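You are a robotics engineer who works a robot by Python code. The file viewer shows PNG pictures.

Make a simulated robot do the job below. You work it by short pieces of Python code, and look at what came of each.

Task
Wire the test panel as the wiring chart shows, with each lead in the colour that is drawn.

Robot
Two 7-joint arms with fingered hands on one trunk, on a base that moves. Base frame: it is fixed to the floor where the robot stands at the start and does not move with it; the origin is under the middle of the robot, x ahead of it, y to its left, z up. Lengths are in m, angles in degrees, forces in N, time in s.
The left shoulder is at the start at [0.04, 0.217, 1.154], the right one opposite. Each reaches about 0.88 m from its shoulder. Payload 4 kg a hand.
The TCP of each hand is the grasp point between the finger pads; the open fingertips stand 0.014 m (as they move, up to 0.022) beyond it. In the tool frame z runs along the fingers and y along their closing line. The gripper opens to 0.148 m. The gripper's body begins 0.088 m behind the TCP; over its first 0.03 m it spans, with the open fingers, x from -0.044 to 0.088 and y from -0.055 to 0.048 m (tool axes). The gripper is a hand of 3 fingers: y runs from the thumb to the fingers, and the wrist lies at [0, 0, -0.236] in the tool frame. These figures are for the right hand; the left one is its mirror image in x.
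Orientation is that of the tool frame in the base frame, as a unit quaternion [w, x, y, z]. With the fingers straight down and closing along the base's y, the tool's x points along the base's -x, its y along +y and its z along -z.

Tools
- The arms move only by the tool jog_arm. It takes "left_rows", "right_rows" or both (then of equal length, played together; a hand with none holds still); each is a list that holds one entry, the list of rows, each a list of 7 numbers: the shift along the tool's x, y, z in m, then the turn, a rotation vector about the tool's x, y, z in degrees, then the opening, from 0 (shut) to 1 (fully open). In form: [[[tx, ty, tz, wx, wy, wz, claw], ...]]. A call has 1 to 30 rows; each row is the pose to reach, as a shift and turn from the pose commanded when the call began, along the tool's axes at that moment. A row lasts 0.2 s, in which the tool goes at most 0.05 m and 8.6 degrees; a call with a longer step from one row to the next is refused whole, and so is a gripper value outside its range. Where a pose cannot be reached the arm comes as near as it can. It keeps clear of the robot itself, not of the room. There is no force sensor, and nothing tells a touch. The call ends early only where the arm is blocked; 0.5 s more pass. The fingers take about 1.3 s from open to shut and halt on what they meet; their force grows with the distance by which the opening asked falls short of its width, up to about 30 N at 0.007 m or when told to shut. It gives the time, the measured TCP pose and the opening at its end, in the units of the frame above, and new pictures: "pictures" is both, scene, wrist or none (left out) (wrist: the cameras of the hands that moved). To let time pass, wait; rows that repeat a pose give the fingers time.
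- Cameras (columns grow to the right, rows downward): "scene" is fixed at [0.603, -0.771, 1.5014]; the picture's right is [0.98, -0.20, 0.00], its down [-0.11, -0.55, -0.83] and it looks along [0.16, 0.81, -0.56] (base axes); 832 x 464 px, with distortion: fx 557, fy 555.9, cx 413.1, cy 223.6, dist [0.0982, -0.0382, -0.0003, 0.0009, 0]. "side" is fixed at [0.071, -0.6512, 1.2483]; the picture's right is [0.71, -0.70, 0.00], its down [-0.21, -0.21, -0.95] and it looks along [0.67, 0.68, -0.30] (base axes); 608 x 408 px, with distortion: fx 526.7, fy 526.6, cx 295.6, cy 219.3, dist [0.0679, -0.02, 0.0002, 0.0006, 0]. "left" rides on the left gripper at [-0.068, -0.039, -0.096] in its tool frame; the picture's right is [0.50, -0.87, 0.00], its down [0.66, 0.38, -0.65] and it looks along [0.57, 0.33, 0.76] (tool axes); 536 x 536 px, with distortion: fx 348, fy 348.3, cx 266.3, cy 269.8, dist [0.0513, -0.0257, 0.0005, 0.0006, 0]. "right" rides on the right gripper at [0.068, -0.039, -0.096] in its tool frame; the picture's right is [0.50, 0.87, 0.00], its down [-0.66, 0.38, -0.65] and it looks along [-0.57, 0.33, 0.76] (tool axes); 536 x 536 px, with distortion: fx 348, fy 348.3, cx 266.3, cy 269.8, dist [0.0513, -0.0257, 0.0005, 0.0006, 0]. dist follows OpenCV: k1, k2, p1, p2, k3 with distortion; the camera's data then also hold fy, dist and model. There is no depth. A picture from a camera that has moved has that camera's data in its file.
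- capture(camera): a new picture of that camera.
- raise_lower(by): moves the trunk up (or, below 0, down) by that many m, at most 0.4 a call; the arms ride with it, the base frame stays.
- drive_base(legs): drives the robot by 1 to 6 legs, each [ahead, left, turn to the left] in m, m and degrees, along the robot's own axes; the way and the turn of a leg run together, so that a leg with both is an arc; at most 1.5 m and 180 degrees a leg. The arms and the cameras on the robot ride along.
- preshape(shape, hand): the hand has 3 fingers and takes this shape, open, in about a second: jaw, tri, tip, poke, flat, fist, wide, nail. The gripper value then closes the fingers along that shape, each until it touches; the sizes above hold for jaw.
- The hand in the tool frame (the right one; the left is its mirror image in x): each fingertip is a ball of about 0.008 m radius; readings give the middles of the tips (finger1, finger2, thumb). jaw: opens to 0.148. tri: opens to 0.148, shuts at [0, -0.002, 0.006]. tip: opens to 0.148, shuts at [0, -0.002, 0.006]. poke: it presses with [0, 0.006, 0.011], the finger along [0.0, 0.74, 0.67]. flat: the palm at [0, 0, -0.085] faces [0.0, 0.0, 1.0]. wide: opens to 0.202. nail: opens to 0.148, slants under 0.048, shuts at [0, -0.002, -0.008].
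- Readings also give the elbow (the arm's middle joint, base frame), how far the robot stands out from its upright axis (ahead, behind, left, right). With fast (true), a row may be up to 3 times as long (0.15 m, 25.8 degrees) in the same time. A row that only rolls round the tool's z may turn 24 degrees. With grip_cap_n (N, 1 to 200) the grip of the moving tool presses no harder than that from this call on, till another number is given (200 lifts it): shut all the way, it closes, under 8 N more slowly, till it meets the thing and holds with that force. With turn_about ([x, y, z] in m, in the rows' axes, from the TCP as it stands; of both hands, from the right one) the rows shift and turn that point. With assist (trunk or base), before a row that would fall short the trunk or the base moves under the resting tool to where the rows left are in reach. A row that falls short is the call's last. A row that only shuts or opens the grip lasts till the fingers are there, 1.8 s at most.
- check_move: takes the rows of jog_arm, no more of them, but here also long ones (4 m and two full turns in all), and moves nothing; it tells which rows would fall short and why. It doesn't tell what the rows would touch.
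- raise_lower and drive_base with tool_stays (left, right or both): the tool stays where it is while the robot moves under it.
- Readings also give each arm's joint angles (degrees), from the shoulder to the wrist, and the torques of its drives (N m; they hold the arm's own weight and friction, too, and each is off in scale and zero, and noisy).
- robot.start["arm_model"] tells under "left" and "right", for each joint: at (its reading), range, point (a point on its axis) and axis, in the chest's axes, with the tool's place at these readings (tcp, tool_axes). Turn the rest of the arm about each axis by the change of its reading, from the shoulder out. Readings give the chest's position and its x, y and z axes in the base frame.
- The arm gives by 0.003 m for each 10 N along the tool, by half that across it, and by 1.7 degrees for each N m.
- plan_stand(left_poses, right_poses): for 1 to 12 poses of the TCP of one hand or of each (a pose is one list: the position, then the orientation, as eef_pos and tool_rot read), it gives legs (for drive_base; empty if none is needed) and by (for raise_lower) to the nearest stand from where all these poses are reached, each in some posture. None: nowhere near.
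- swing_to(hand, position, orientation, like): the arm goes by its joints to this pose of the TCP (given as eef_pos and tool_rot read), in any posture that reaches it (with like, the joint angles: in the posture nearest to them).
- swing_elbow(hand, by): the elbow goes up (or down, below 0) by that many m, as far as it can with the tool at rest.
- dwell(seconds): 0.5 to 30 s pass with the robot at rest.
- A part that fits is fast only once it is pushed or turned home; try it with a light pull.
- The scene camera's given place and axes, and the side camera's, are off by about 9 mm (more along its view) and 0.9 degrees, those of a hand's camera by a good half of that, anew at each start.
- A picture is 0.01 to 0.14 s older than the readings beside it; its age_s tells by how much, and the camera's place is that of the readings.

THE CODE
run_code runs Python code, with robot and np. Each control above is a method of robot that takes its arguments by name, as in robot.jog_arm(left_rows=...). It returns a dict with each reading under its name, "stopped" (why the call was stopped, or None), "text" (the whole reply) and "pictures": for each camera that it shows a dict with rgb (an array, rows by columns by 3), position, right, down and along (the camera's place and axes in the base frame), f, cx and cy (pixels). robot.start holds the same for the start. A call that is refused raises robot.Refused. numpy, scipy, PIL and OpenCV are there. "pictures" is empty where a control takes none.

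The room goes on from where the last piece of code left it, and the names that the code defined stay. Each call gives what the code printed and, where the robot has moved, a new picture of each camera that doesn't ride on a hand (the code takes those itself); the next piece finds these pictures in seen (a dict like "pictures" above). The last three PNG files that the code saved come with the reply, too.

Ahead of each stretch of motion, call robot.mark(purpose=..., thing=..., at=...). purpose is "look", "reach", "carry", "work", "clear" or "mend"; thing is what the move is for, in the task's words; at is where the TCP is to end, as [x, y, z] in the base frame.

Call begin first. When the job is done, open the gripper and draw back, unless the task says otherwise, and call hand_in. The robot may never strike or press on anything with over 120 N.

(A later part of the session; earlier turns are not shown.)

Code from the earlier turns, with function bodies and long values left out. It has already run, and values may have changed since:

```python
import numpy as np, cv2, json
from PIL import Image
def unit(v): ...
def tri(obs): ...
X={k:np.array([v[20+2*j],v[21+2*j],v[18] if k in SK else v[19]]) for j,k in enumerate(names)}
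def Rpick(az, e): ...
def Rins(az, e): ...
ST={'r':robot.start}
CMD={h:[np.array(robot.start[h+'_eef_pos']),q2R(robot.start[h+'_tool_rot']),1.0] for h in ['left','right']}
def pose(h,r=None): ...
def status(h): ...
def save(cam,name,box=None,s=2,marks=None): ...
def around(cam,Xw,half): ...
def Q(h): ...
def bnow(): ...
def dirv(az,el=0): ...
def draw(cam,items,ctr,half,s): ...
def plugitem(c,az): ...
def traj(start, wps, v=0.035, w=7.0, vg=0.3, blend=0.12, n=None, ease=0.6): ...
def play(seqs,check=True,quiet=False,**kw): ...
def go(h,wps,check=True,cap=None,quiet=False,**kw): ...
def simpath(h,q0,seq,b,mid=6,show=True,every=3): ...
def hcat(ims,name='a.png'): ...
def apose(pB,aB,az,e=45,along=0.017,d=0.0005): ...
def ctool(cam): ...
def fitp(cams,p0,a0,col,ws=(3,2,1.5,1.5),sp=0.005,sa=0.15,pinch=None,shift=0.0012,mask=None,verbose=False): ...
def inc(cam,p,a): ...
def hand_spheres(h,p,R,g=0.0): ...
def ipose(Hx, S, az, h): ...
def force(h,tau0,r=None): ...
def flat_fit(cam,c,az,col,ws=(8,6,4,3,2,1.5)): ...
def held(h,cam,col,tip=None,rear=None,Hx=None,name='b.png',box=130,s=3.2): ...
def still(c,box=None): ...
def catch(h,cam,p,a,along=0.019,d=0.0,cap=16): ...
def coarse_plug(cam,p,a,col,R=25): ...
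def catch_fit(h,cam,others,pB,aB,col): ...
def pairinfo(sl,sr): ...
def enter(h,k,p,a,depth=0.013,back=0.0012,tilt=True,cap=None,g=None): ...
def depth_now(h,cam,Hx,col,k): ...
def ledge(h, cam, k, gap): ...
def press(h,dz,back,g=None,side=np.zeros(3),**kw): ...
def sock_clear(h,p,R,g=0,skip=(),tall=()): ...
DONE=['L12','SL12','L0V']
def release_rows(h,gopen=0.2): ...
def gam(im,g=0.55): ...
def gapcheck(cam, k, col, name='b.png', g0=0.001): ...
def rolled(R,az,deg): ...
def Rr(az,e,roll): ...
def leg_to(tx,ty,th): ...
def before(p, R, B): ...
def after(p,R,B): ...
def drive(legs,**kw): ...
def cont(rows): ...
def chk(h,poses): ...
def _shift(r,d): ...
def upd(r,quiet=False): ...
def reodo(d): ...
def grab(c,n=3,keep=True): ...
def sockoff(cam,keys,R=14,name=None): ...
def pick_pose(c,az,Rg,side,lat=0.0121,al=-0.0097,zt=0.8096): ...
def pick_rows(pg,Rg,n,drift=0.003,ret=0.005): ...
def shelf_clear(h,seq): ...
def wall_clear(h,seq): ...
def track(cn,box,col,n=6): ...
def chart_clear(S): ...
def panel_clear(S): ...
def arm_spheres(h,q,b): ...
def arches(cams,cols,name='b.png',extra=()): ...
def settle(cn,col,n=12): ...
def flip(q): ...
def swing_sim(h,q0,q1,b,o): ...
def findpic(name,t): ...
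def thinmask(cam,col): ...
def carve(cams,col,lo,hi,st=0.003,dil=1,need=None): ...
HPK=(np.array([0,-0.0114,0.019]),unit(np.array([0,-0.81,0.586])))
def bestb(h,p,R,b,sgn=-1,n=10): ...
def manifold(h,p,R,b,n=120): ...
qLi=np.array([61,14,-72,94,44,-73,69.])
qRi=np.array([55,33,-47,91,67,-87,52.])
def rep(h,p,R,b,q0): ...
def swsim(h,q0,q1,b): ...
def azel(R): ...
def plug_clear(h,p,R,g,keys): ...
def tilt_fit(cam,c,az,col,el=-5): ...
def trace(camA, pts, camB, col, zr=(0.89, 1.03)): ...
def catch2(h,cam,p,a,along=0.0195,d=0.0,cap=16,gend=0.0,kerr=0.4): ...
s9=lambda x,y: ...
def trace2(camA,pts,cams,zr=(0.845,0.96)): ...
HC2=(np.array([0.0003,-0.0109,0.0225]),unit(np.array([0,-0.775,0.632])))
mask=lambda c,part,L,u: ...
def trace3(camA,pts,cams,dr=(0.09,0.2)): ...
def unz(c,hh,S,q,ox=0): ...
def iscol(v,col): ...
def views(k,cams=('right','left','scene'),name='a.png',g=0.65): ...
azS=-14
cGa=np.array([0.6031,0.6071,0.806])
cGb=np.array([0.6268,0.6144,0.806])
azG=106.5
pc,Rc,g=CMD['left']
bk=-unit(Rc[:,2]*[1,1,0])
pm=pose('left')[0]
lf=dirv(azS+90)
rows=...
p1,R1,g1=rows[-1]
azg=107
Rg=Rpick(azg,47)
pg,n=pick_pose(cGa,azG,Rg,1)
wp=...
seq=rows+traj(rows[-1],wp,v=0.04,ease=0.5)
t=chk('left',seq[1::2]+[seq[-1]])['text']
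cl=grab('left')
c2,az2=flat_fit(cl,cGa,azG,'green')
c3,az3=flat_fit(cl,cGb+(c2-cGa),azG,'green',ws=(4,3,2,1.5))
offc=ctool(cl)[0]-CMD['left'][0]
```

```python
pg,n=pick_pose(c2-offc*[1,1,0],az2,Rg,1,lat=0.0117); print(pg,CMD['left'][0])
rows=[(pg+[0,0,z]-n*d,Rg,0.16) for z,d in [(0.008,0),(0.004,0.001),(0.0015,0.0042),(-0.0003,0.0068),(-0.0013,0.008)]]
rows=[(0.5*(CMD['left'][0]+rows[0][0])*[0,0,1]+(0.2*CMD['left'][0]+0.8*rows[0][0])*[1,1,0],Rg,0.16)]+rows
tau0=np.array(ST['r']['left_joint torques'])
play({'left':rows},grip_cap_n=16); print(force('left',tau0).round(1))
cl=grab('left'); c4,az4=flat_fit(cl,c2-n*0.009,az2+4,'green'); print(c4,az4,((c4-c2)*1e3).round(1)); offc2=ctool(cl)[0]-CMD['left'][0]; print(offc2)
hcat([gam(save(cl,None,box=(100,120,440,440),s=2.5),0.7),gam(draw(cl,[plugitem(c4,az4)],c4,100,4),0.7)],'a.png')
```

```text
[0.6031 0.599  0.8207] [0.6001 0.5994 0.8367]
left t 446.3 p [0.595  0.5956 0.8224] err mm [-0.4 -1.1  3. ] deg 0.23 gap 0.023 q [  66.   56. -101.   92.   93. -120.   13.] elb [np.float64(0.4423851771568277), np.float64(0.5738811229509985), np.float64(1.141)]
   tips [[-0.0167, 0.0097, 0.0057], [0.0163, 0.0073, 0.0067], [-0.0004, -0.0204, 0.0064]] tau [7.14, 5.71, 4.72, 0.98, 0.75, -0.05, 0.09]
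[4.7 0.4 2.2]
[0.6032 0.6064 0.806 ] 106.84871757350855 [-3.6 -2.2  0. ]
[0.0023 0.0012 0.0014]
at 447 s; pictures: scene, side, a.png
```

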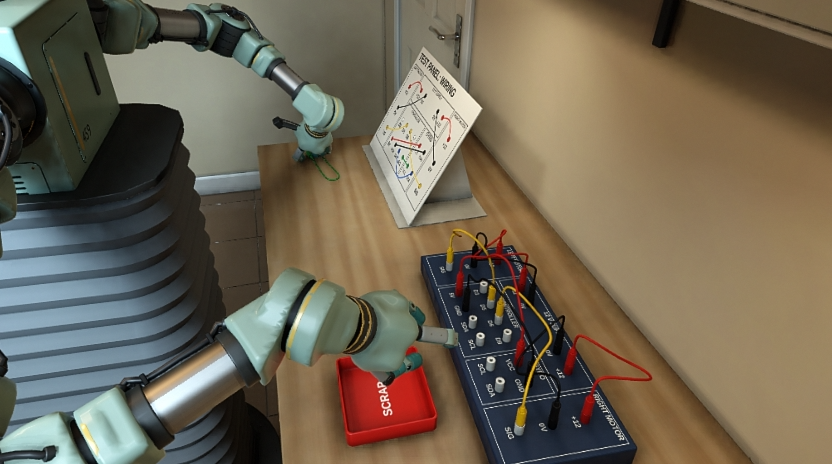

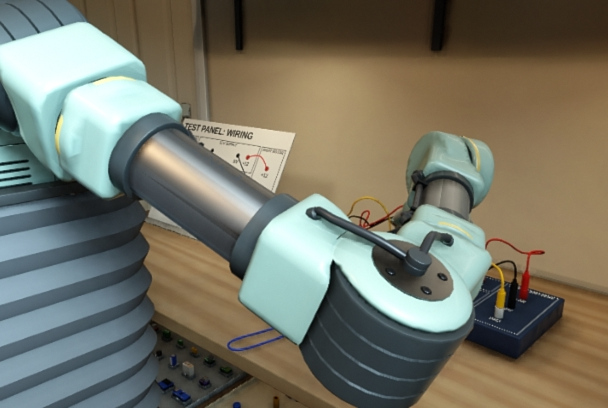

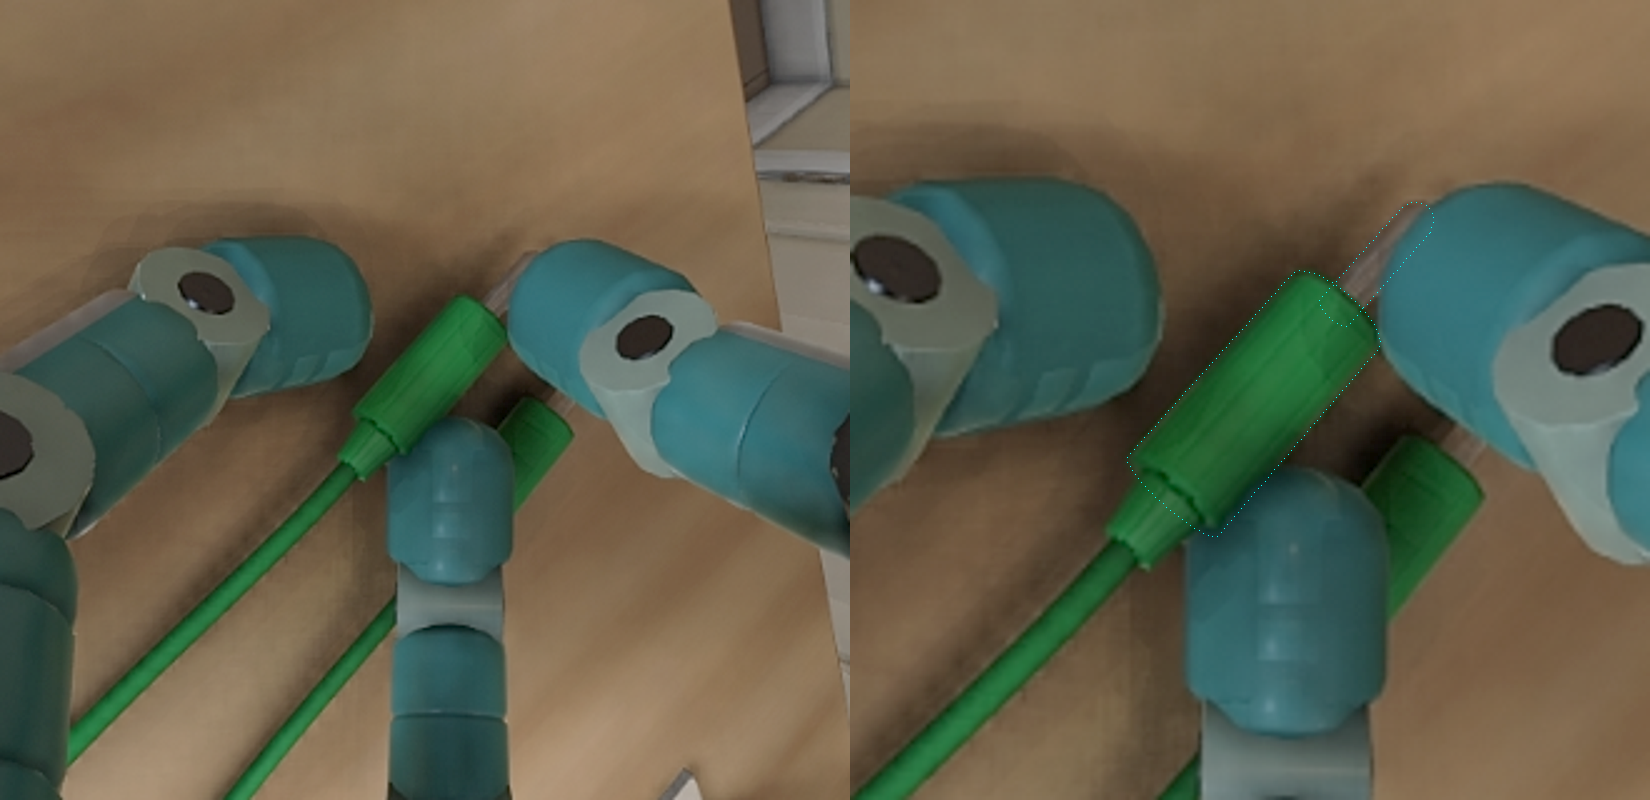

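```python
t_,R_=ctool(cl); f=np.array(ST['r']['left_fingertips']); print([(round(float((t_+R_@x-c4)@n)*1e3,1),round(float((t_+R_@x)[2]),4)) for x in f])
pg,n=pick_pose(c4-offc*[1,1,0],az4,Rg,1,lat=0.0145); print(pg,CMD['left'][0])
rows=[(0.5*(pg+CMD['left'][0])*[1,1,0]+[0,0,pg[2]+0.002],Rg,0.16),(pg+[0,0,.001],Rg,0.16),(pg+[0,0,-.001],Rg,0.16)]+pick_rows(pg,Rg,n,drift=0,ret=0.002)[4:]
play({'left':rows},grip_cap_n=16)
cl=grab('left'); hcat([gam(save(cl,None,box=(100,120,440,440),s=2.6),0.7)],'a.png')
HxL=held('left',cl,'green',Hx=(np.array([-0.001,-0.0115,0.021]),unit(np.array([-0.03,-0.75,0.66]))))
```

```text
[(-24.3, 0.81), (8.6, 0.8109), (-8.2, 0.8301)]
[0.6022 0.5976 0.8207] [0.5954 0.5967 0.8194]
left t 448.8 p [0.6034 0.5965 0.8158] err mm [-0.7 -1.7  1.9] deg 0.25 gap 0.0137 q [  65.   55. -101.   89.   92. -119.   11.] elb [np.float64(0.4481851771568277), np.float64(0.5648811229509985), np.float64(1.1376)]
   tips [[-0.0101, 0.0016, 0.0032], [0.0104, 0.0013, 0.0032], [0.0005, -0.0059, 0.0023]] tau [8.31, 4.39, 5.33, 0.25, -0.09, -0.2, 0.11]
world [0.5975 0.6221 0.807 ] [-0.264  0.965  0.006] | in hand [  0.6 -11.5  22.7] [ 0.027 -0.733  0.68 ] theta 47 pinch above shoulder 22.7 axis beyond tips 5.5
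at 449 s; pictures: scene, side, a.png, b.png
```

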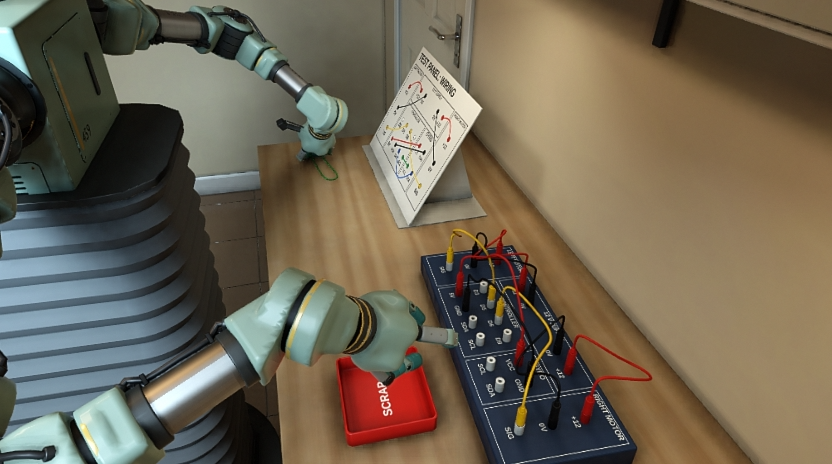

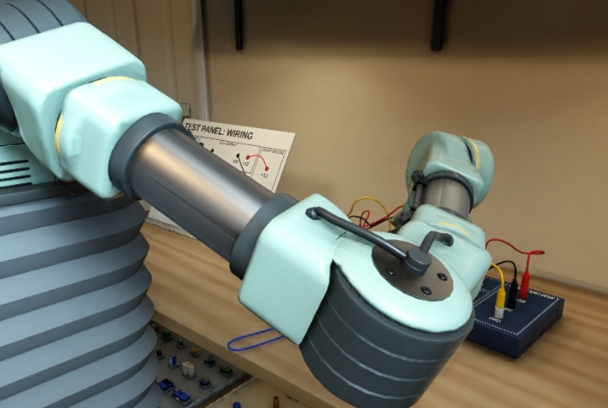

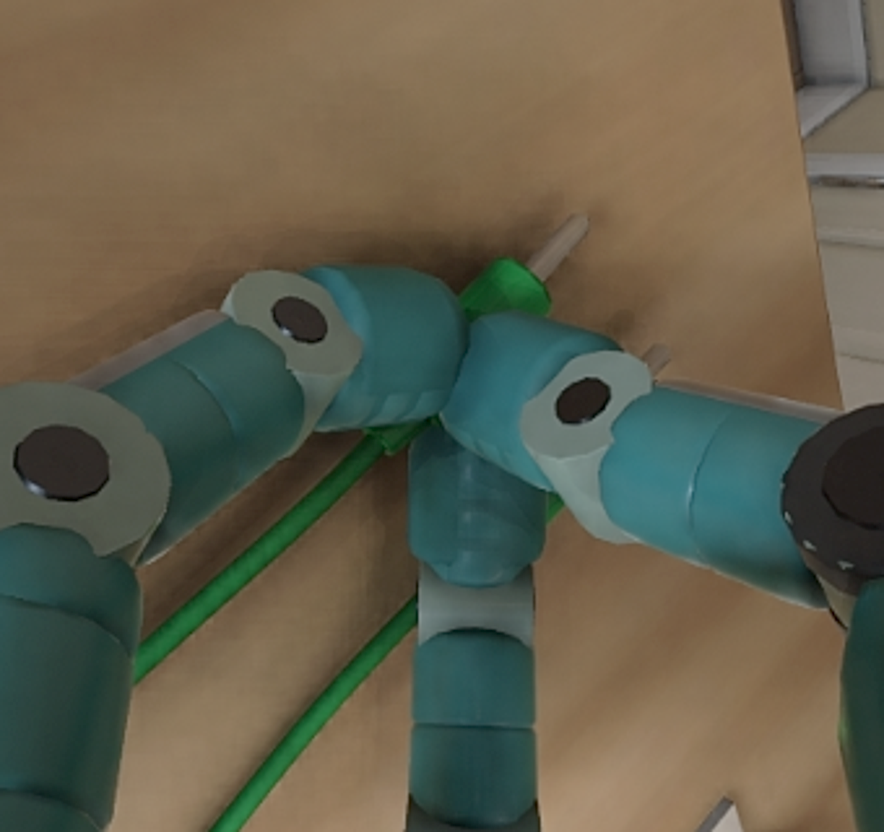

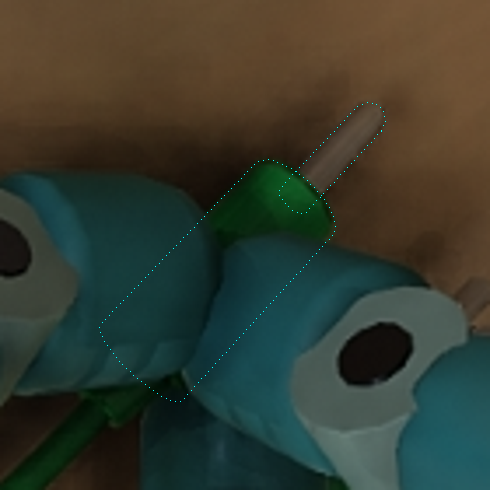

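```python
B=(0.205,-0.10,0.5)
PH,RH=before(np.array([0.72,-0.11,1.22]),Rins(-33,48),B); PWR,RWR=before(np.array([0.705,-0.235,1.015]),Rins(34,41),B)
p0,R0,g0=CMD['left']
lift=[(p0+[0,0,.006],R0,0),(p0+[0,-0.001,.018],R0,0)]
sl=lift+traj(lift[-1],[(np.array([0.61,0.56,0.96]),Rins(-62,118),0),(np.array([0.63,0.50,1.12]),Rins(-45,88),0),(np.array([0.68,0.28,1.20]),Rins(-36,58),0),(PH,RH,0)],n=27,ease=0.8)
w=simpath('left',Q('left'),sl,bnow(),every=5); print(len(sl),w,min(chart_clear(hand_spheres('left',*x)) for x in sl),shelf_clear('left',sl))
sr=traj(tuple(CMD['right']),[(PWR,RWR,0.28)],n=12); print(simpath('right',Q('right'),sr,bnow(),show=False))
sr=[tuple(CMD['right'])]*(len(sl)-16)+sr; pairinfo(sl,sr)
if w[0]>5:
    robot.mark(purpose='carry',thing='green lead',at=[0.72,-0.11,1.22])
    play({'left':sl,'right':sr})
    cl=grab('left'); HxL=held('left',cl,'green',Hx=HxL)
```

```text
0 [  65.   55. -100.   87.   92. -119.   10.] e 0.0001 tcp [0.6  0.6  0.82] wr [0.65 0.44 0.99] el [0.45 0.57 1.14]
5 [  74.   60.  -98.   95.  106. -126.   16.] e 0.0 tcp [0.61 0.58 0.89] wr [0.66 0.45 1.08] el [0.43 0.58 1.18]
10 [  96.   68.  -95.  101.  133. -130.   25.] e 0.0 tcp [0.62 0.53 1.03] wr [0.65 0.48 1.26] el [0.4  0.61 1.26]
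15 [ 108.   67.  -86.  109.  139. -113.   39.] e 0.0 tcp [0.65 0.41 1.15] wr [0.61 0.45 1.38] el [0.39 0.61 1.3 ]
20 [108.  52. -81. 121. 119. -91.  63.] e 0.0 tcp [0.69 0.23 1.2 ] wr [0.58 0.31 1.4 ] el [0.47 0.55 1.32]
25 [109.  32. -83. 118. 105. -88.  83.] e 0.0 tcp [0.71 0.1  1.22] wr [0.58 0.18 1.4 ] el [0.54 0.45 1.35]
28 [109.  27. -84. 116. 102. -87.  87.] e 0.0001 tcp [0.71 0.06 1.22] wr [0.58 0.15 1.4 ] el [0.56 0.42 1.36]
29 (np.float64(21.416787082013883), array([109.0005,  26.6743, -83.5729, 115.5704, 101.5831, -87.4952,  86.7694])) 0.1075 0.17
(np.float64(10.369719284804688), array([ 38.1883,  41.9207, -37.6515, 133.6303,  71.936 , -95.3347,  58.1912]))
hand gap 0.165 span [0.89, 0.88, 0.87, 0.85, 0.83, 0.81, 0.79, 0.72, 0.61, 0.51, 0.41, 0.33, 0.27, 0.25, 0.24]
left t 455.6 p [0.7125 0.0596 1.2186] err mm [-0.  -0.1 -1.4] deg 0.18 gap 0.011 q [108.  26. -82. 117. 102. -90.  89.] elb [np.float64(0.5576851771568276), np.float64(0.42018112295099846), np.float64(1.3517)]
   tips [[-0.0101, 0.0016, 0.0032], [0.0091, 0.0033, 0.003], [0.0001, -0.0051, 0.0023]] tau [10.31, 0.13, 8.15, -1.56, -0.78, -0.03, 0.13]
right t 455.6 p [ 0.6987 -0.0658  1.0148] err mm [ 1.2 -0.5 -0.2] deg 0.25 gap 0.04 q [ 38.  42. -37. 135.  73. -96.  59.] elb [np.float64(0.43248517715682766), np.float64(-0.3783188770490015), np.float64(1.0311)]
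   tips [[0.0245, 0.0138, 0.0061], [-0.0252, 0.0143, 0.0058], [0.0, -0.0285, 0.0067]] tau [12.68, 4.83, 7.18, 0.01, -0.25, 0.14, 0.09]
world [0.7181 0.0602 1.1948] [-0.098  0.158 -0.983] | in hand [  1.7 -11.8  22.3] [ 0.078 -0.783  0.618] theta 52 pinch above shoulder 23.2 axis beyond tips 6.3
at 457 s; pictures: scene, side, b.png
```

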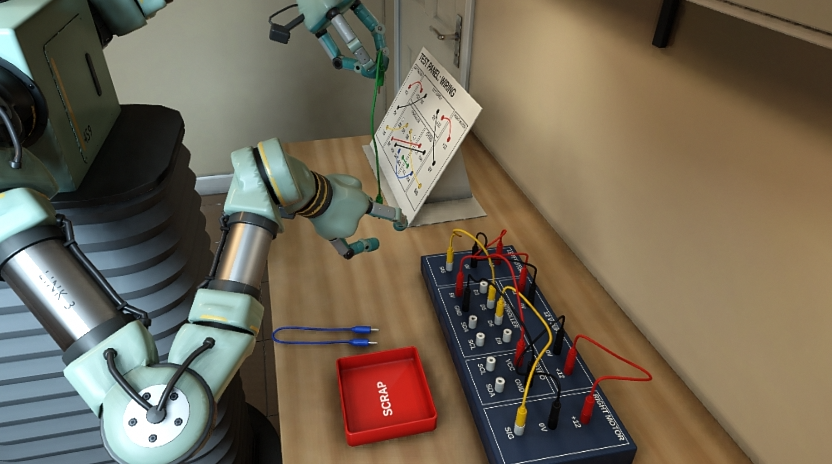

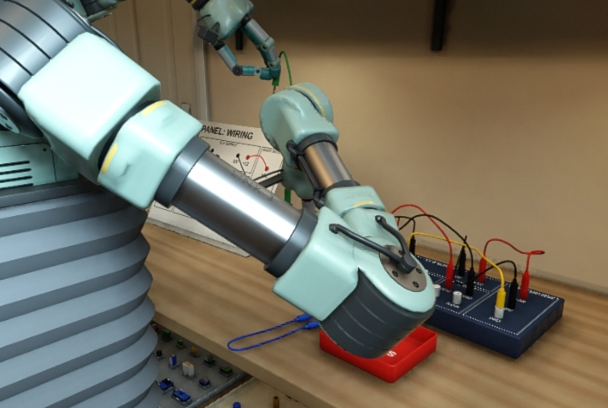

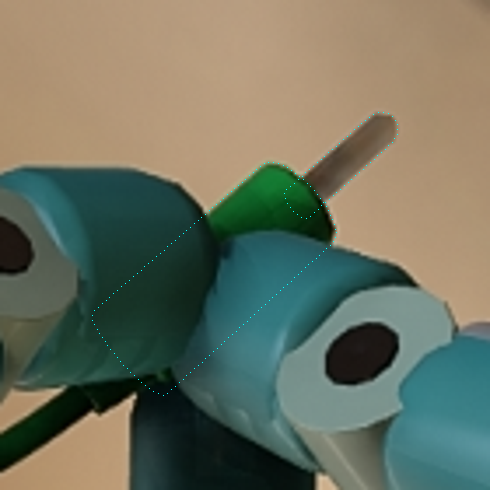

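```python
track('scene',(360,170,410,215),'green',n=5)
sc=grab('scene'); sd=grab('side'); cl=grab('left'); cr=grab('right')
hcat([gam(save(cl,None,s=1.5),0.7),gam(save(cr,None,s=1.5),0.7)],'a.png')
hcat([save(sc,None,box=(310,20,470,260),s=4),save(sd,None,box=(220,20,380,260),s=4)],'b.png')
```

```text
[(None, np.float64(375.7), np.float64(190.6), 156), (None, np.float64(375.9), np.float64(190.5), 156), (None, np.float64(375.6), np.float64(190.5), 157), (None, np.float64(376.0), np.float64(190.3), 152), (None, np.float64(376.5), np.float64(190.2), 141)]
at 457 s; pictures: a.png, b.png
```

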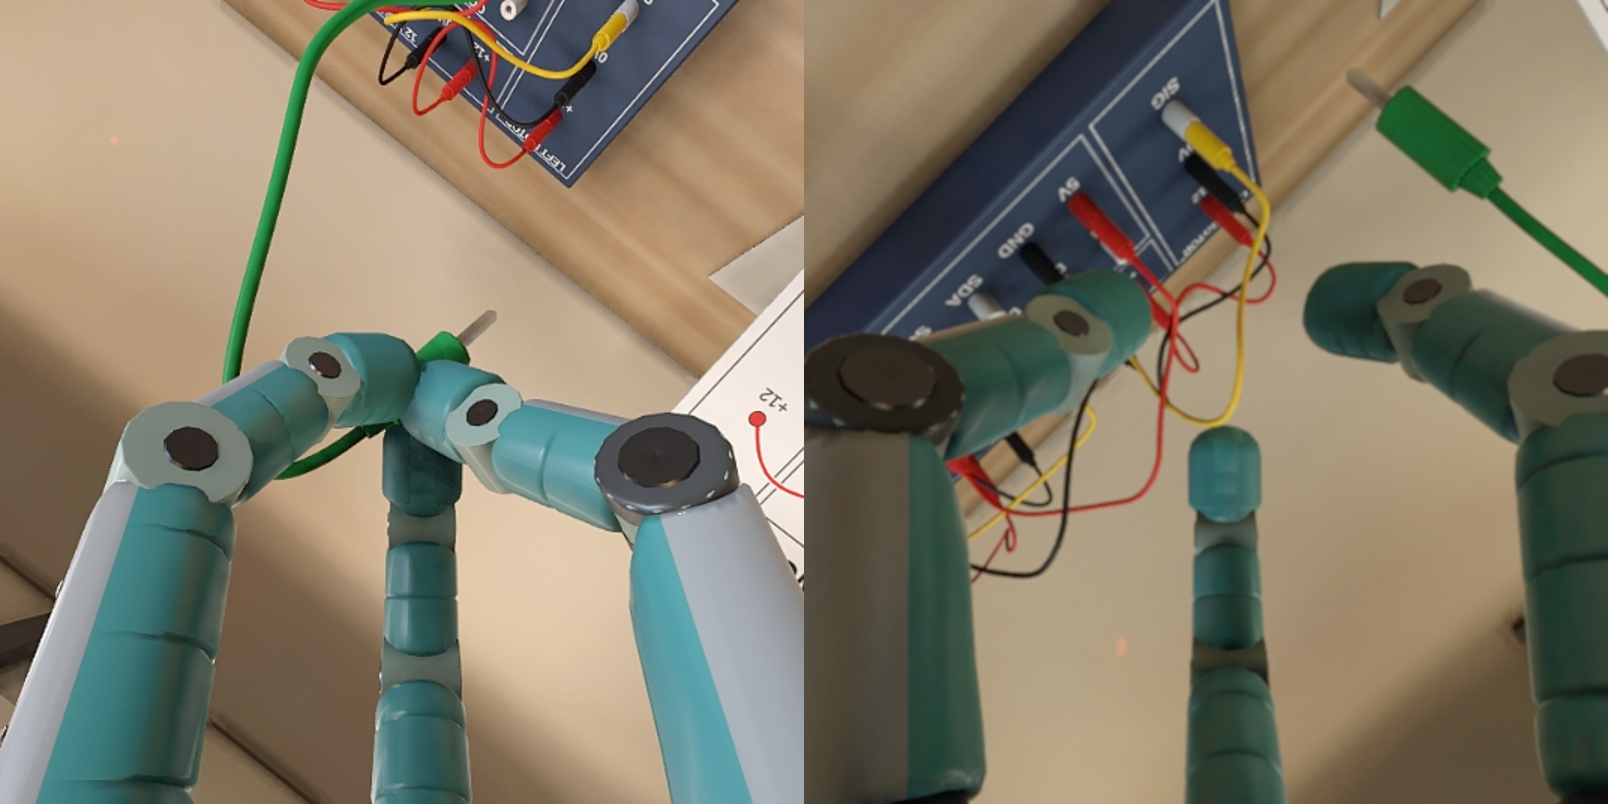

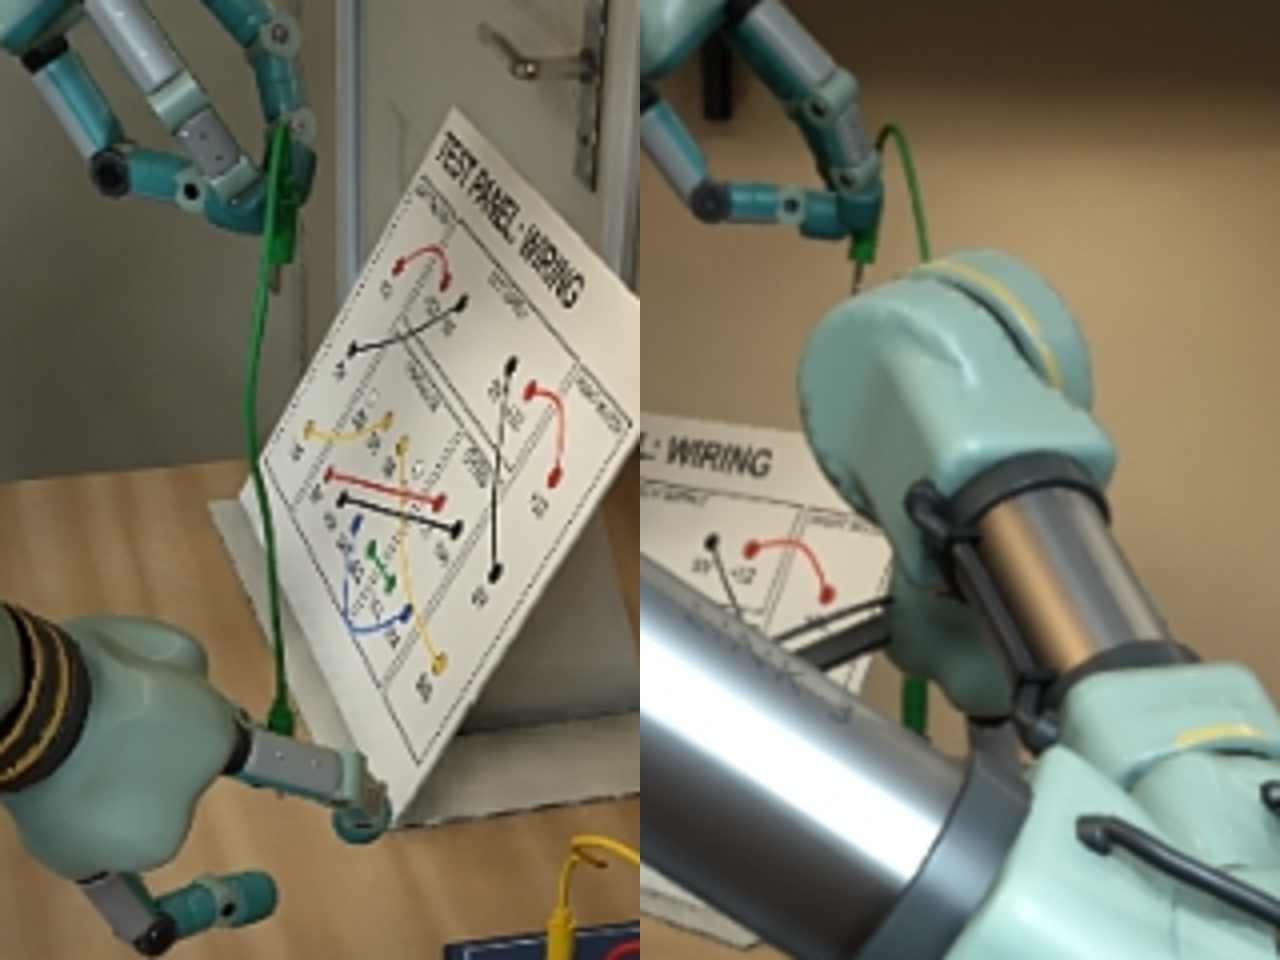

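```python
robot.mark(purpose='carry',thing='green lead',at=[0.77,-0.095,1.22])
go('left',[(CMD['left'][0]+[0.052,0.015,0],CMD['left'][1],0)],v=0.014,ease=1.0,quiet=True)
drive([leg_to(*B)])
status('left'); status('right')
```

```text
base (0.2061, -0.1014, 0.4, np.float64(1.238)) [ 0.2076 -0.1063  0.3896  1.238 ]
left t 461.6 p [ 0.7701 -0.0952  1.2199] err mm [0. 0. 0.] deg 0.0 gap 0.011 q [105.  27. -80. 107. 102. -88.  77.] elb [np.float64(0.5681851771568276), np.float64(0.2548811229509985), np.float64(1.3341)]
   tips [[-0.0101, 0.0016, 0.0032], [0.0091, 0.0033, 0.003], [0.0001, -0.0051, 0.0023]] tau [11.53, 0.06, 8.54, -1.52, -0.62, 0.05, 0.12]
right t 461.6 p [ 0.7052 -0.2374  1.0144] err mm [0. 0. 0.] deg 0.0 gap 0.0402 q [ 38.  42. -37. 135.  72. -96.  59.] elb [np.float64(0.4417851771568277), np.float64(-0.5533188770490015), np.float64(1.0327)]
   tips [[0.0245, 0.0138, 0.0061], [-0.0252, 0.0143, 0.0058], [0.0, -0.0285, 0.0067]] tau [12.89, 5.73, 6.49, 0.85, -0.18, 0.08, 0.13]
at 462 s; pictures: scene, side
```

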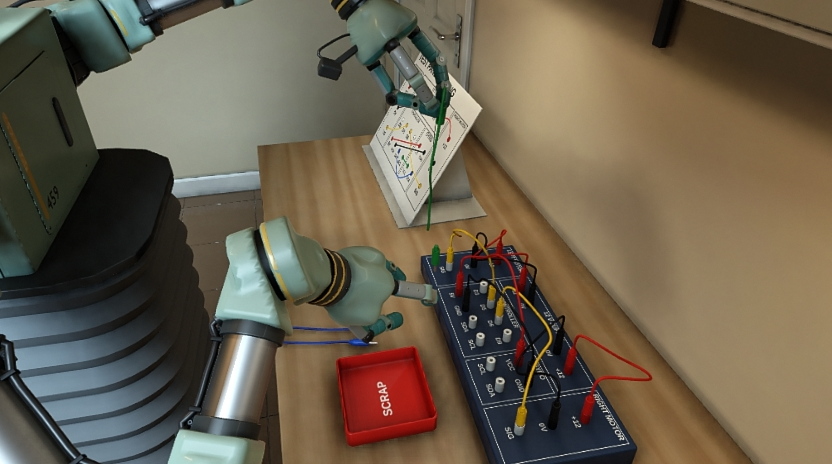

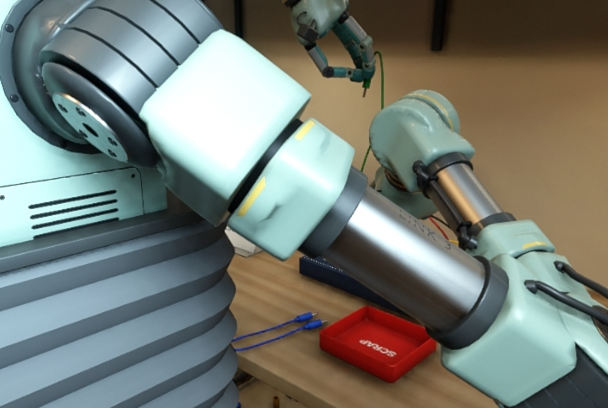

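```python
track('scene',(410,200,480,290),'green',n=5)
cr=grab('right'); o=sockoff(cr,['SDA','SCL','GSCL'],name='c.png'); reodo(-o)
sc=grab('scene'); sd=grab('side'); cl=grab('left'); cr=grab('right')
hcat([gam(save(cl,None,s=1.5),0.7),gam(save(cr,None,s=1.5),0.7)],'a.png')
hcat([save(sc,None,box=(360,70,520,310),s=4),save(sd,None,box=(280,20,440,260),s=4)],'b.png')
```

```text
[(None, np.float64(435.4), np.float64(239.4), 305), (None, np.float64(435.5), np.float64(239.8), 301), (None, np.float64(435.5), np.float64(239.8), 304), (None, np.float64(435.6), np.float64(239.3), 295), (None, np.float64(435.6), np.float64(239.7), 296)]
sockoff {'SDA': [-1.0, -1.2], 'SCL': [-1.1, -1.2], 'GSCL': [-1.3, -1.0]}
ODO [-0.6  1.3  0. ]
at 465 s; pictures: c.png, a.png, b.png
```

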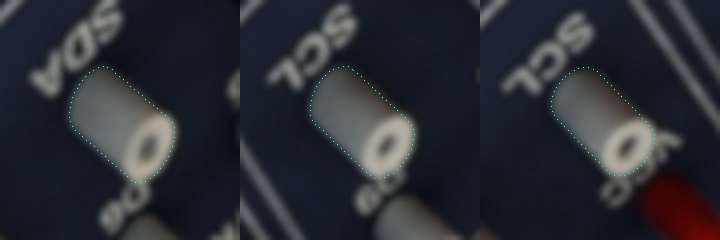

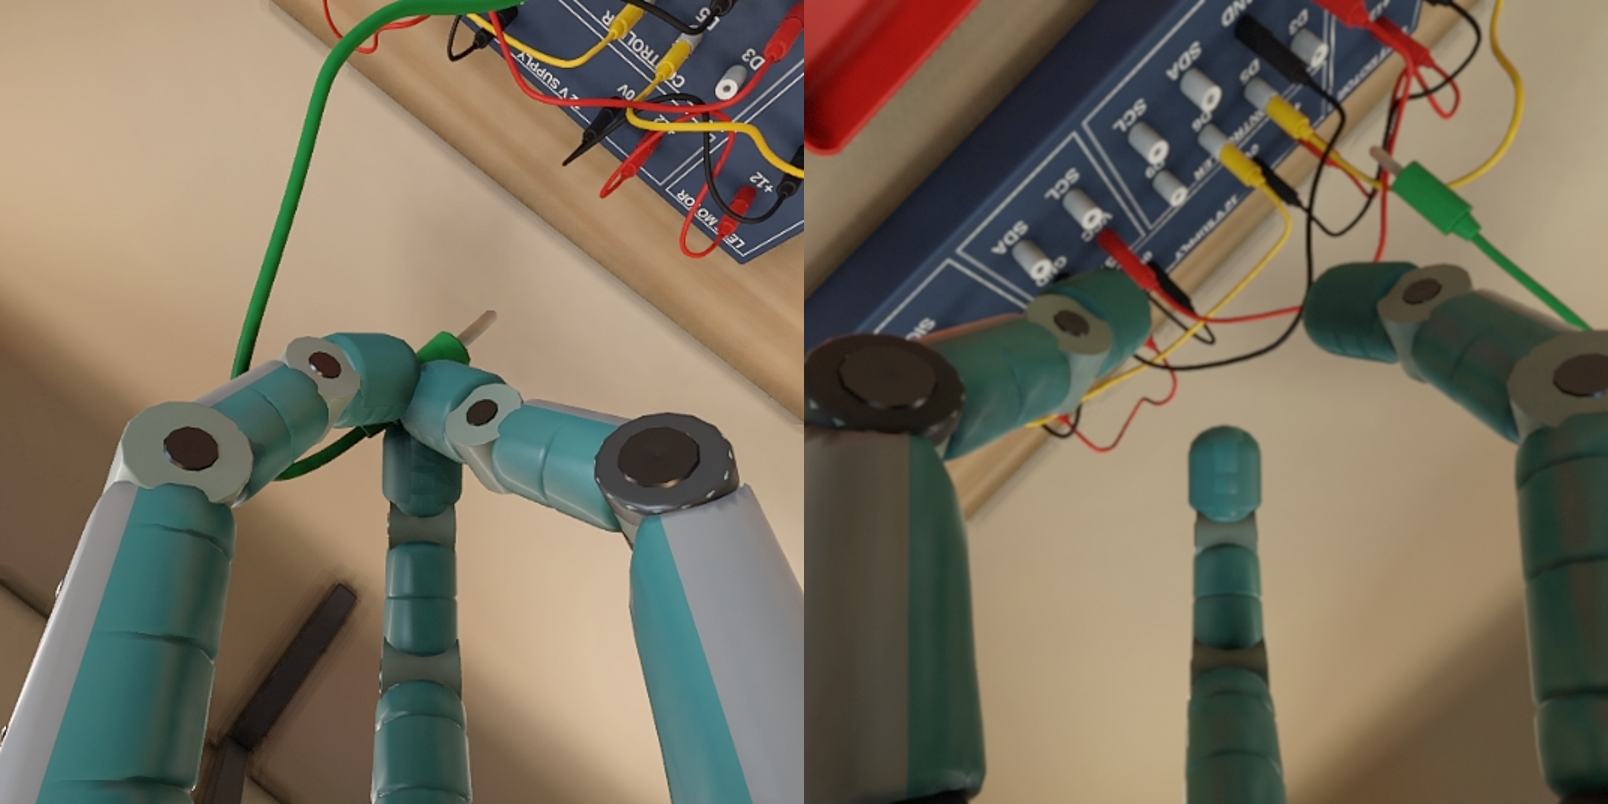

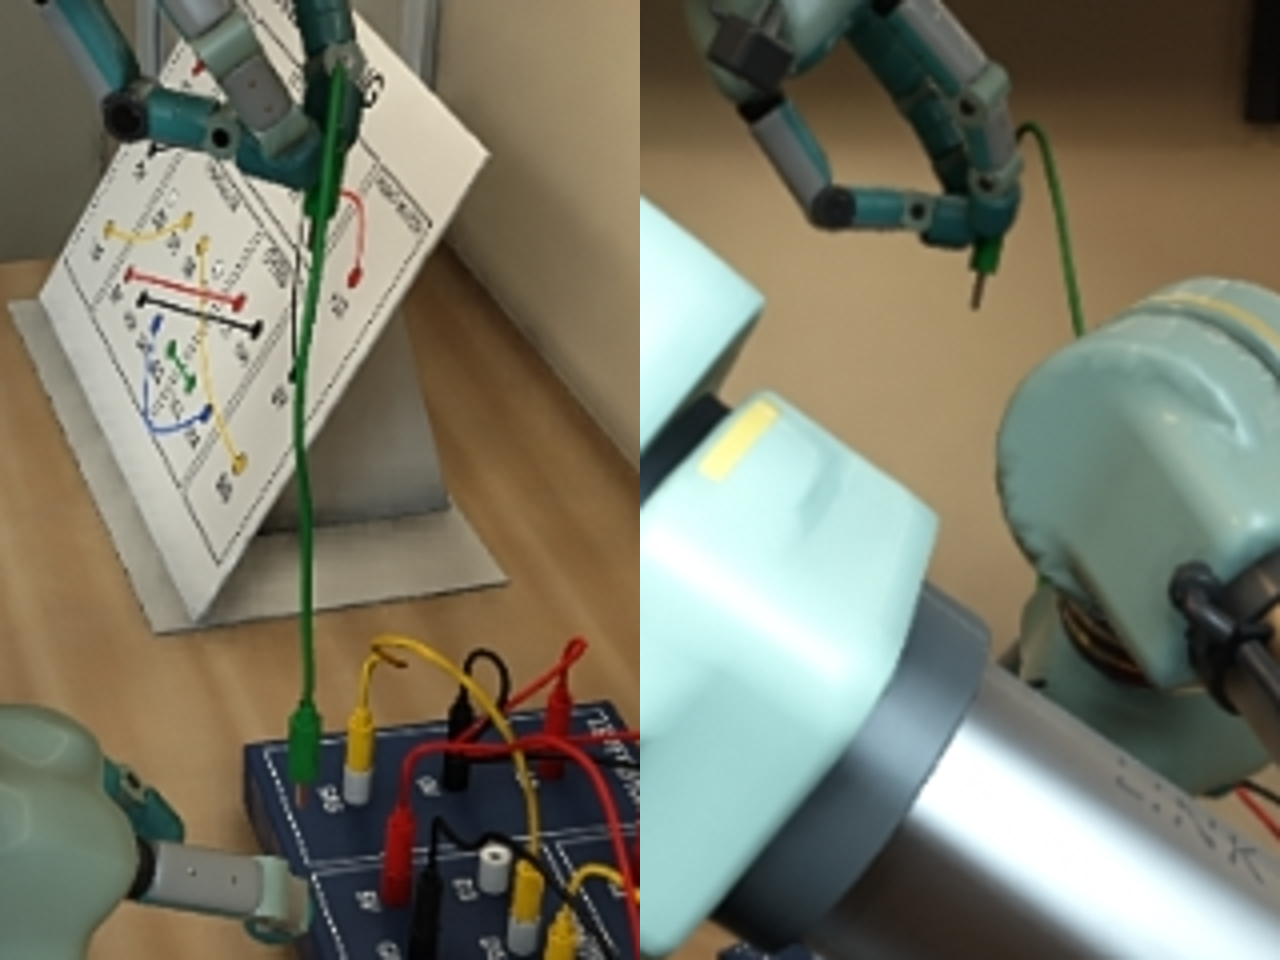

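```python
c3=tri([(sc,np.array([435.7,257.])),(cr,np.array([418.,130]))]); print(c3)
aB=np.array([0,0,-1.]); pB,aB,of=fitp([cr,sc],c3+aB*.013,aB,'green',ws=(4,3,2,1.5,1.5),verbose=True); print(pB,aB)
hcat([gam(draw(c,[('plug',pB+o,aB)],pB-aB*.008,hh,200/hh),0.7) for c,o,hh in zip([cr,sc],of,[50,20])],'c.png')
pc,Rc=apose(pB,aB,32,37,along=0.019); fw=dirv(32)
wp=[(pc-fw*0.04+[0,0,.002],Rc,0.28),(pc-fw*0.012,Rc,0.28)]
seq=traj(tuple(CMD['right']),wp,v=0.025); w=simpath('right',Q('right'),seq,bnow(),show=False); print(len(seq),w); pairinfo([tuple(CMD['left'])],seq)
if np.linalg.norm(pB-[0.765,-0.145,0.99])<0.03:
    robot.mark(purpose='reach',thing='free plug of the green lead',at=[float(v) for v in pc])
    play({'right':seq})
    cr=grab('right'); sc=grab('scene'); cl=grab('left')
    p,a=catch_fit('right',cr,[sc],pB,aB,'green')
    hcat([gam(save(cr,None,s=1.5),0.7),save(sc,None,box=(360,180,480,320),s=5)],'a.png')
```

```text
[ 0.7706 -0.1386  0.9998]
  n [137, 56] sd mm [0.93 0.51 0.25] deg [0.7 0.4] nuis [ 0.    0.   -0.48 -0.27  0.98 -0.09]
[ 0.7708 -0.1381  0.988 ] [-0.0106  0.0156 -0.9998]
5 (np.float64(10.553717482629906), array([ 40.7135,  26.0678, -43.7769, 124.1551,  58.1295, -96.8064,  59.6573]))
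hand gap 0.128 span [0.25, 0.23, 0.22]
right t 467.3 p [ 0.7518 -0.1515  1.0053] err mm [-1.1 -1.8  0.2] deg 0.24 gap 0.0402 q [ 41.  27. -44. 125.  58. -98.  60.] elb [np.float64(0.48527380259725966), np.float64(-0.46203661413970226), np.float64(0.9984)]
   tips [[0.0245, 0.0138, 0.0061], [-0.0252, 0.0143, 0.0058], [0.0, -0.0285, 0.0067]] tau [14.98, 1.91, 7.4, 1.54, -0.24, 0.16, 0.06]
  n [177, 23] sd mm [0.69 0.06 0.15] deg [1.1 0.1] nuis [ 0.   -0.   -0.73  0.24  0.4  -0.13]
plug [ 0.7678 -0.142   0.9886] [-0.082  0.004 -0.997] in hand [ 0.8 -0.5 25.3]
at 467 s; pictures: scene, side, c.png, b.png, a.png
```

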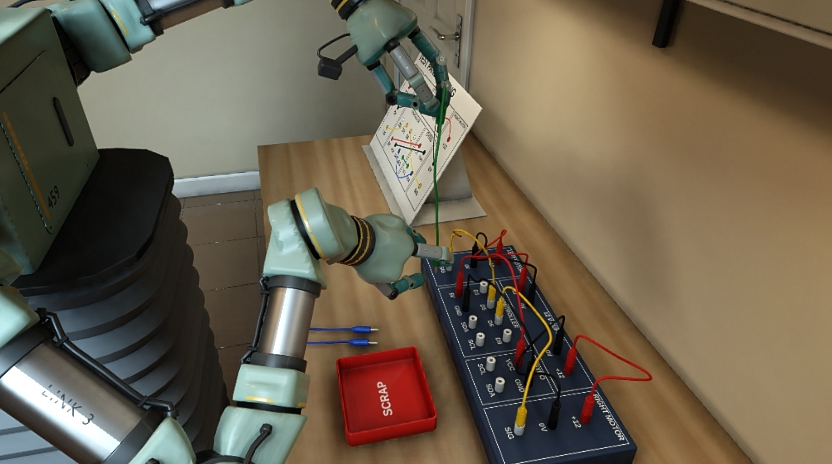

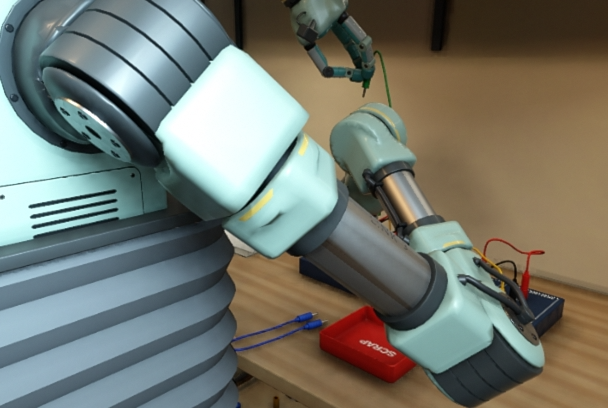

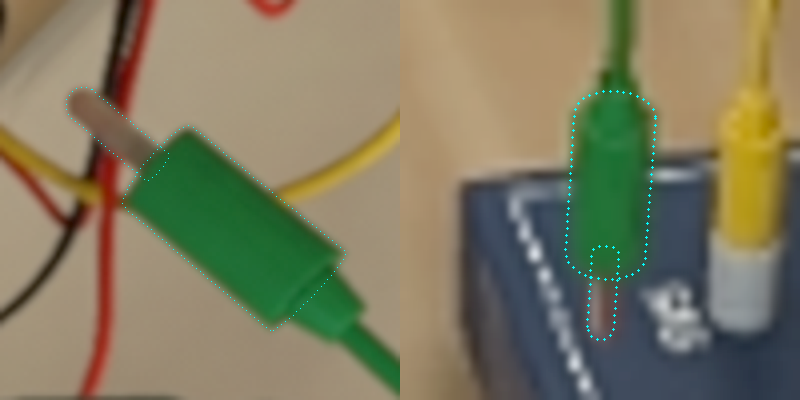

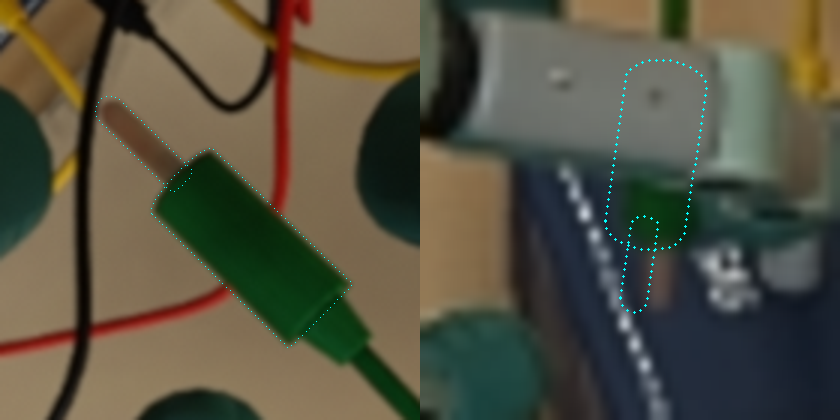

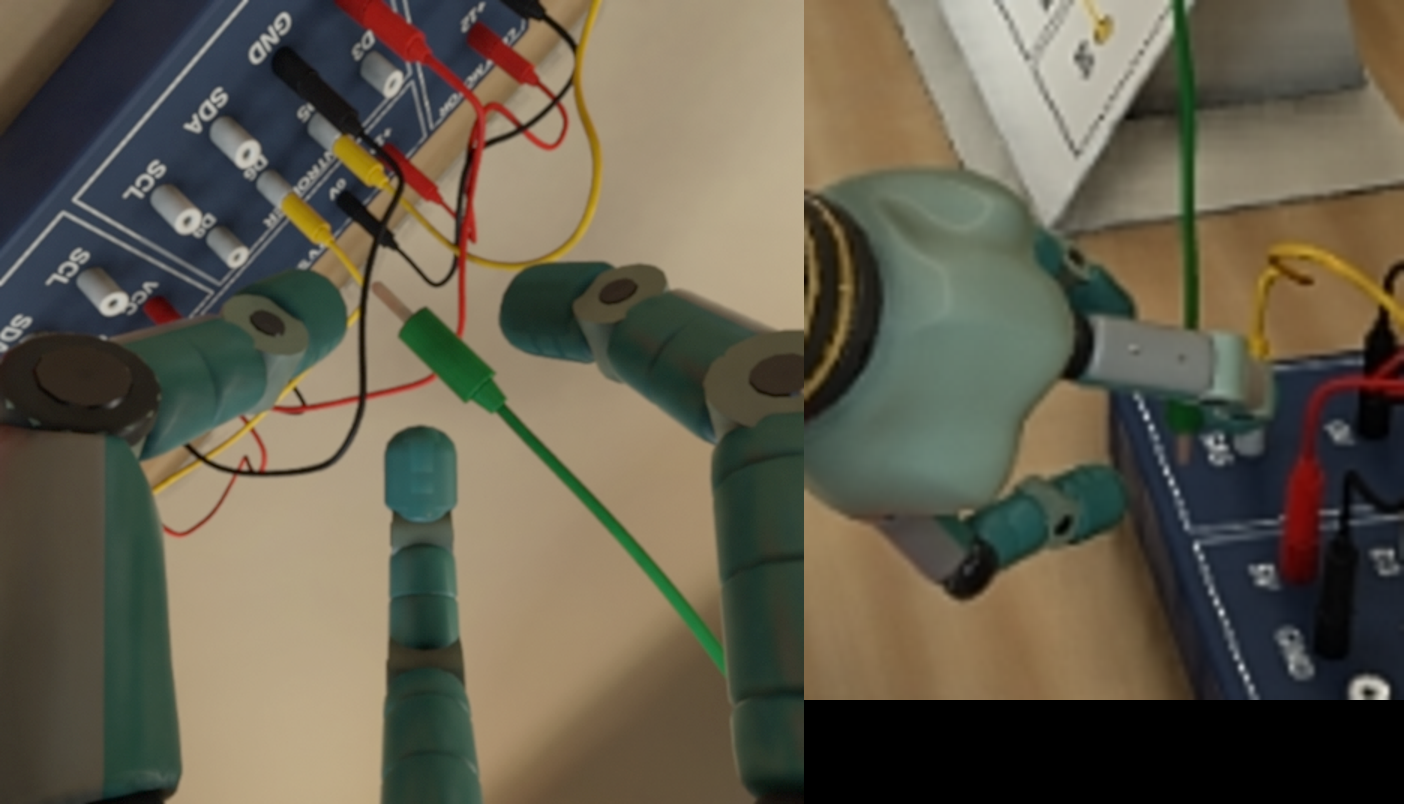

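```python
cr=grab('right'); sc=grab('scene')
tb=tri([(sc,np.array([435.8,270.6])),(cr,np.array([253.5,192.]))]); print(tb)
a1=np.array([-0.01,0.0,-1.]); p,a,of=fitp([cr,sc],tb-unit(a1)*0.014,unit(a1),'green',ws=(3,1.5,1.5),sp=0.0015,sa=0.04,shift=0.0006,verbose=True,mask=lambda c,part,L,u:(np.ones(len(u),bool) if c.name=='right' or part=='pin' else np.zeros(len(u),bool)))
print(p,a,(inc(cr,p,a)[0]*1e3).round(1))
hcat([draw(cr,[('plug',p,a)],p-a*.006,70,4),gam(draw(sc,[('plug',p+of[1],a)],p,20,14),0.6)],'a.png')
```

```text
[ 0.7716 -0.141   0.9743]
  n [176, 14] sd mm [0.5  0.05 0.13] deg [0.9 0.1] nuis [-0.   -0.   -0.54  0.25 -0.01 -0.07]
[ 0.7705 -0.1418  0.9882] [-0.0112  0.0107 -0.9999] [-0.5  0.6 27.5]
at 467 s; pictures: a.png
```

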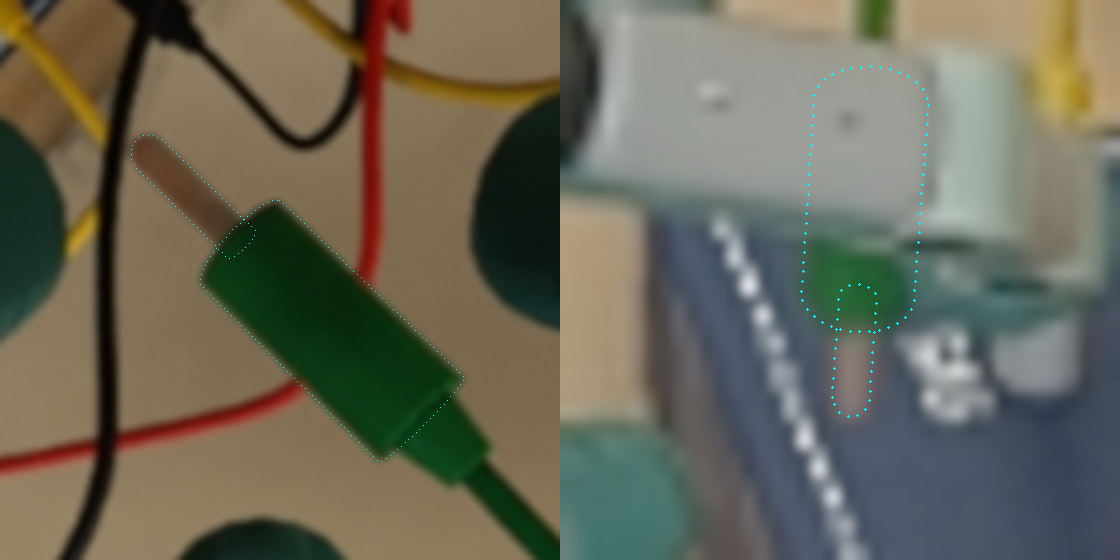

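```python
catch2('right',cr,p+np.array([0.0003,0,0]),a,along=0.019,d=-0.0003)
cr=grab('right'); HxR=held('right',cr,'green',Hx=HC2,name='a.png'); Image.fromarray(gam(np.array(Image.open('a.png')),0.55)).save('a.png')
cl=grab('left'); HxL=held('left',cl,'green',Hx=HxL)
for az in (10,20,30):
    p,R=ipose(HxR,X['GSCL'],az,-0.018); print('R',az,sock_clear('right',p,R,0,skip=['GSCL']),plug_clear('right',p,R,0,['VCC','GGND']))
for az in (-30,-20,-10):
    p,R=ipose(HxL,X['SCL'],az,-0.018); print('L',az,sock_clear('left',p,R,0,skip=['SCL']),plug_clear('left',p,R,0.15,['GND','GSCL','D6']))
```

```text
move [12.   5.9  1.2]
right t 470.8 p [ 0.7635 -0.1463  1.0059] err mm [-1.4 -2.5 -0.4] deg 0.41 gap 0.0141 q [ 42.  25. -44. 123.  58. -96.  59.] elb [np.float64(0.4920738025972597), np.float64(-0.4548366141397023), np.float64(1.0002)]
   tips [[0.0097, 0.0036, 0.0036], [-0.0112, 0.0042, 0.0042], [0.0, -0.0081, 0.002]] tau [14.46, 1.31, 6.83, 1.36, -0.29, 0.2, 0.11]
world [ 0.7697 -0.1389  0.9863] [-0.117  0.129 -0.985] | in hand [ 2.6 -9.8 18.2] [ 0.176 -0.803  0.569] theta 55 pinch above shoulder 19.7 axis beyond tips 3.7
world [ 0.7779 -0.0962  1.1955] [-0.091  0.159 -0.983] | in hand [  1.8 -11.8  22.4] [ 0.082 -0.779  0.622] theta 52 pinch above shoulder 23.3 axis beyond tips 6.2
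R 10 ([(0.022, 'GSDA'), (0.0294, 'SCL')], 0.0095) [('VCC', 30.6, 34.6), ('GGND', 38.9, 42.3)]
R 20 ([(0.0189, 'GSDA'), (0.0315, 'SCL')], 0.0095) [('VCC', 29.2, 33.2), ('GGND', 35.9, 39.3)]
R 30 ([(0.0148, 'GSDA'), (0.0322, 'VCC')], 0.0095) [('VCC', 27.8, 31.8), ('GGND', 33.1, 34.2)]
L -30 ([(0.0222, 'SDA'), (0.0347, 'D9')], 0.0168) [('GND', 24.8, 15.8), ('GSCL', 21.5, 24.3), ('D6', 25.2, 27.7)]
L -20 ([(0.0229, 'SDA'), (0.0352, 'GSCL')], 0.0168) [('GND', 26.7, 18.5), ('GSCL', 19.2, 20.2), ('D6', 29.6, 32.3)]
L -10 ([(0.0233, 'SDA'), (0.0344, 'GSCL')], 0.0168) [('GND', 31.1, 24.3), ('GSCL', 15.8, 16.4), ('D6', 32.6, 36.6)]
at 471 s; pictures: scene, side, a.png, b.png
```

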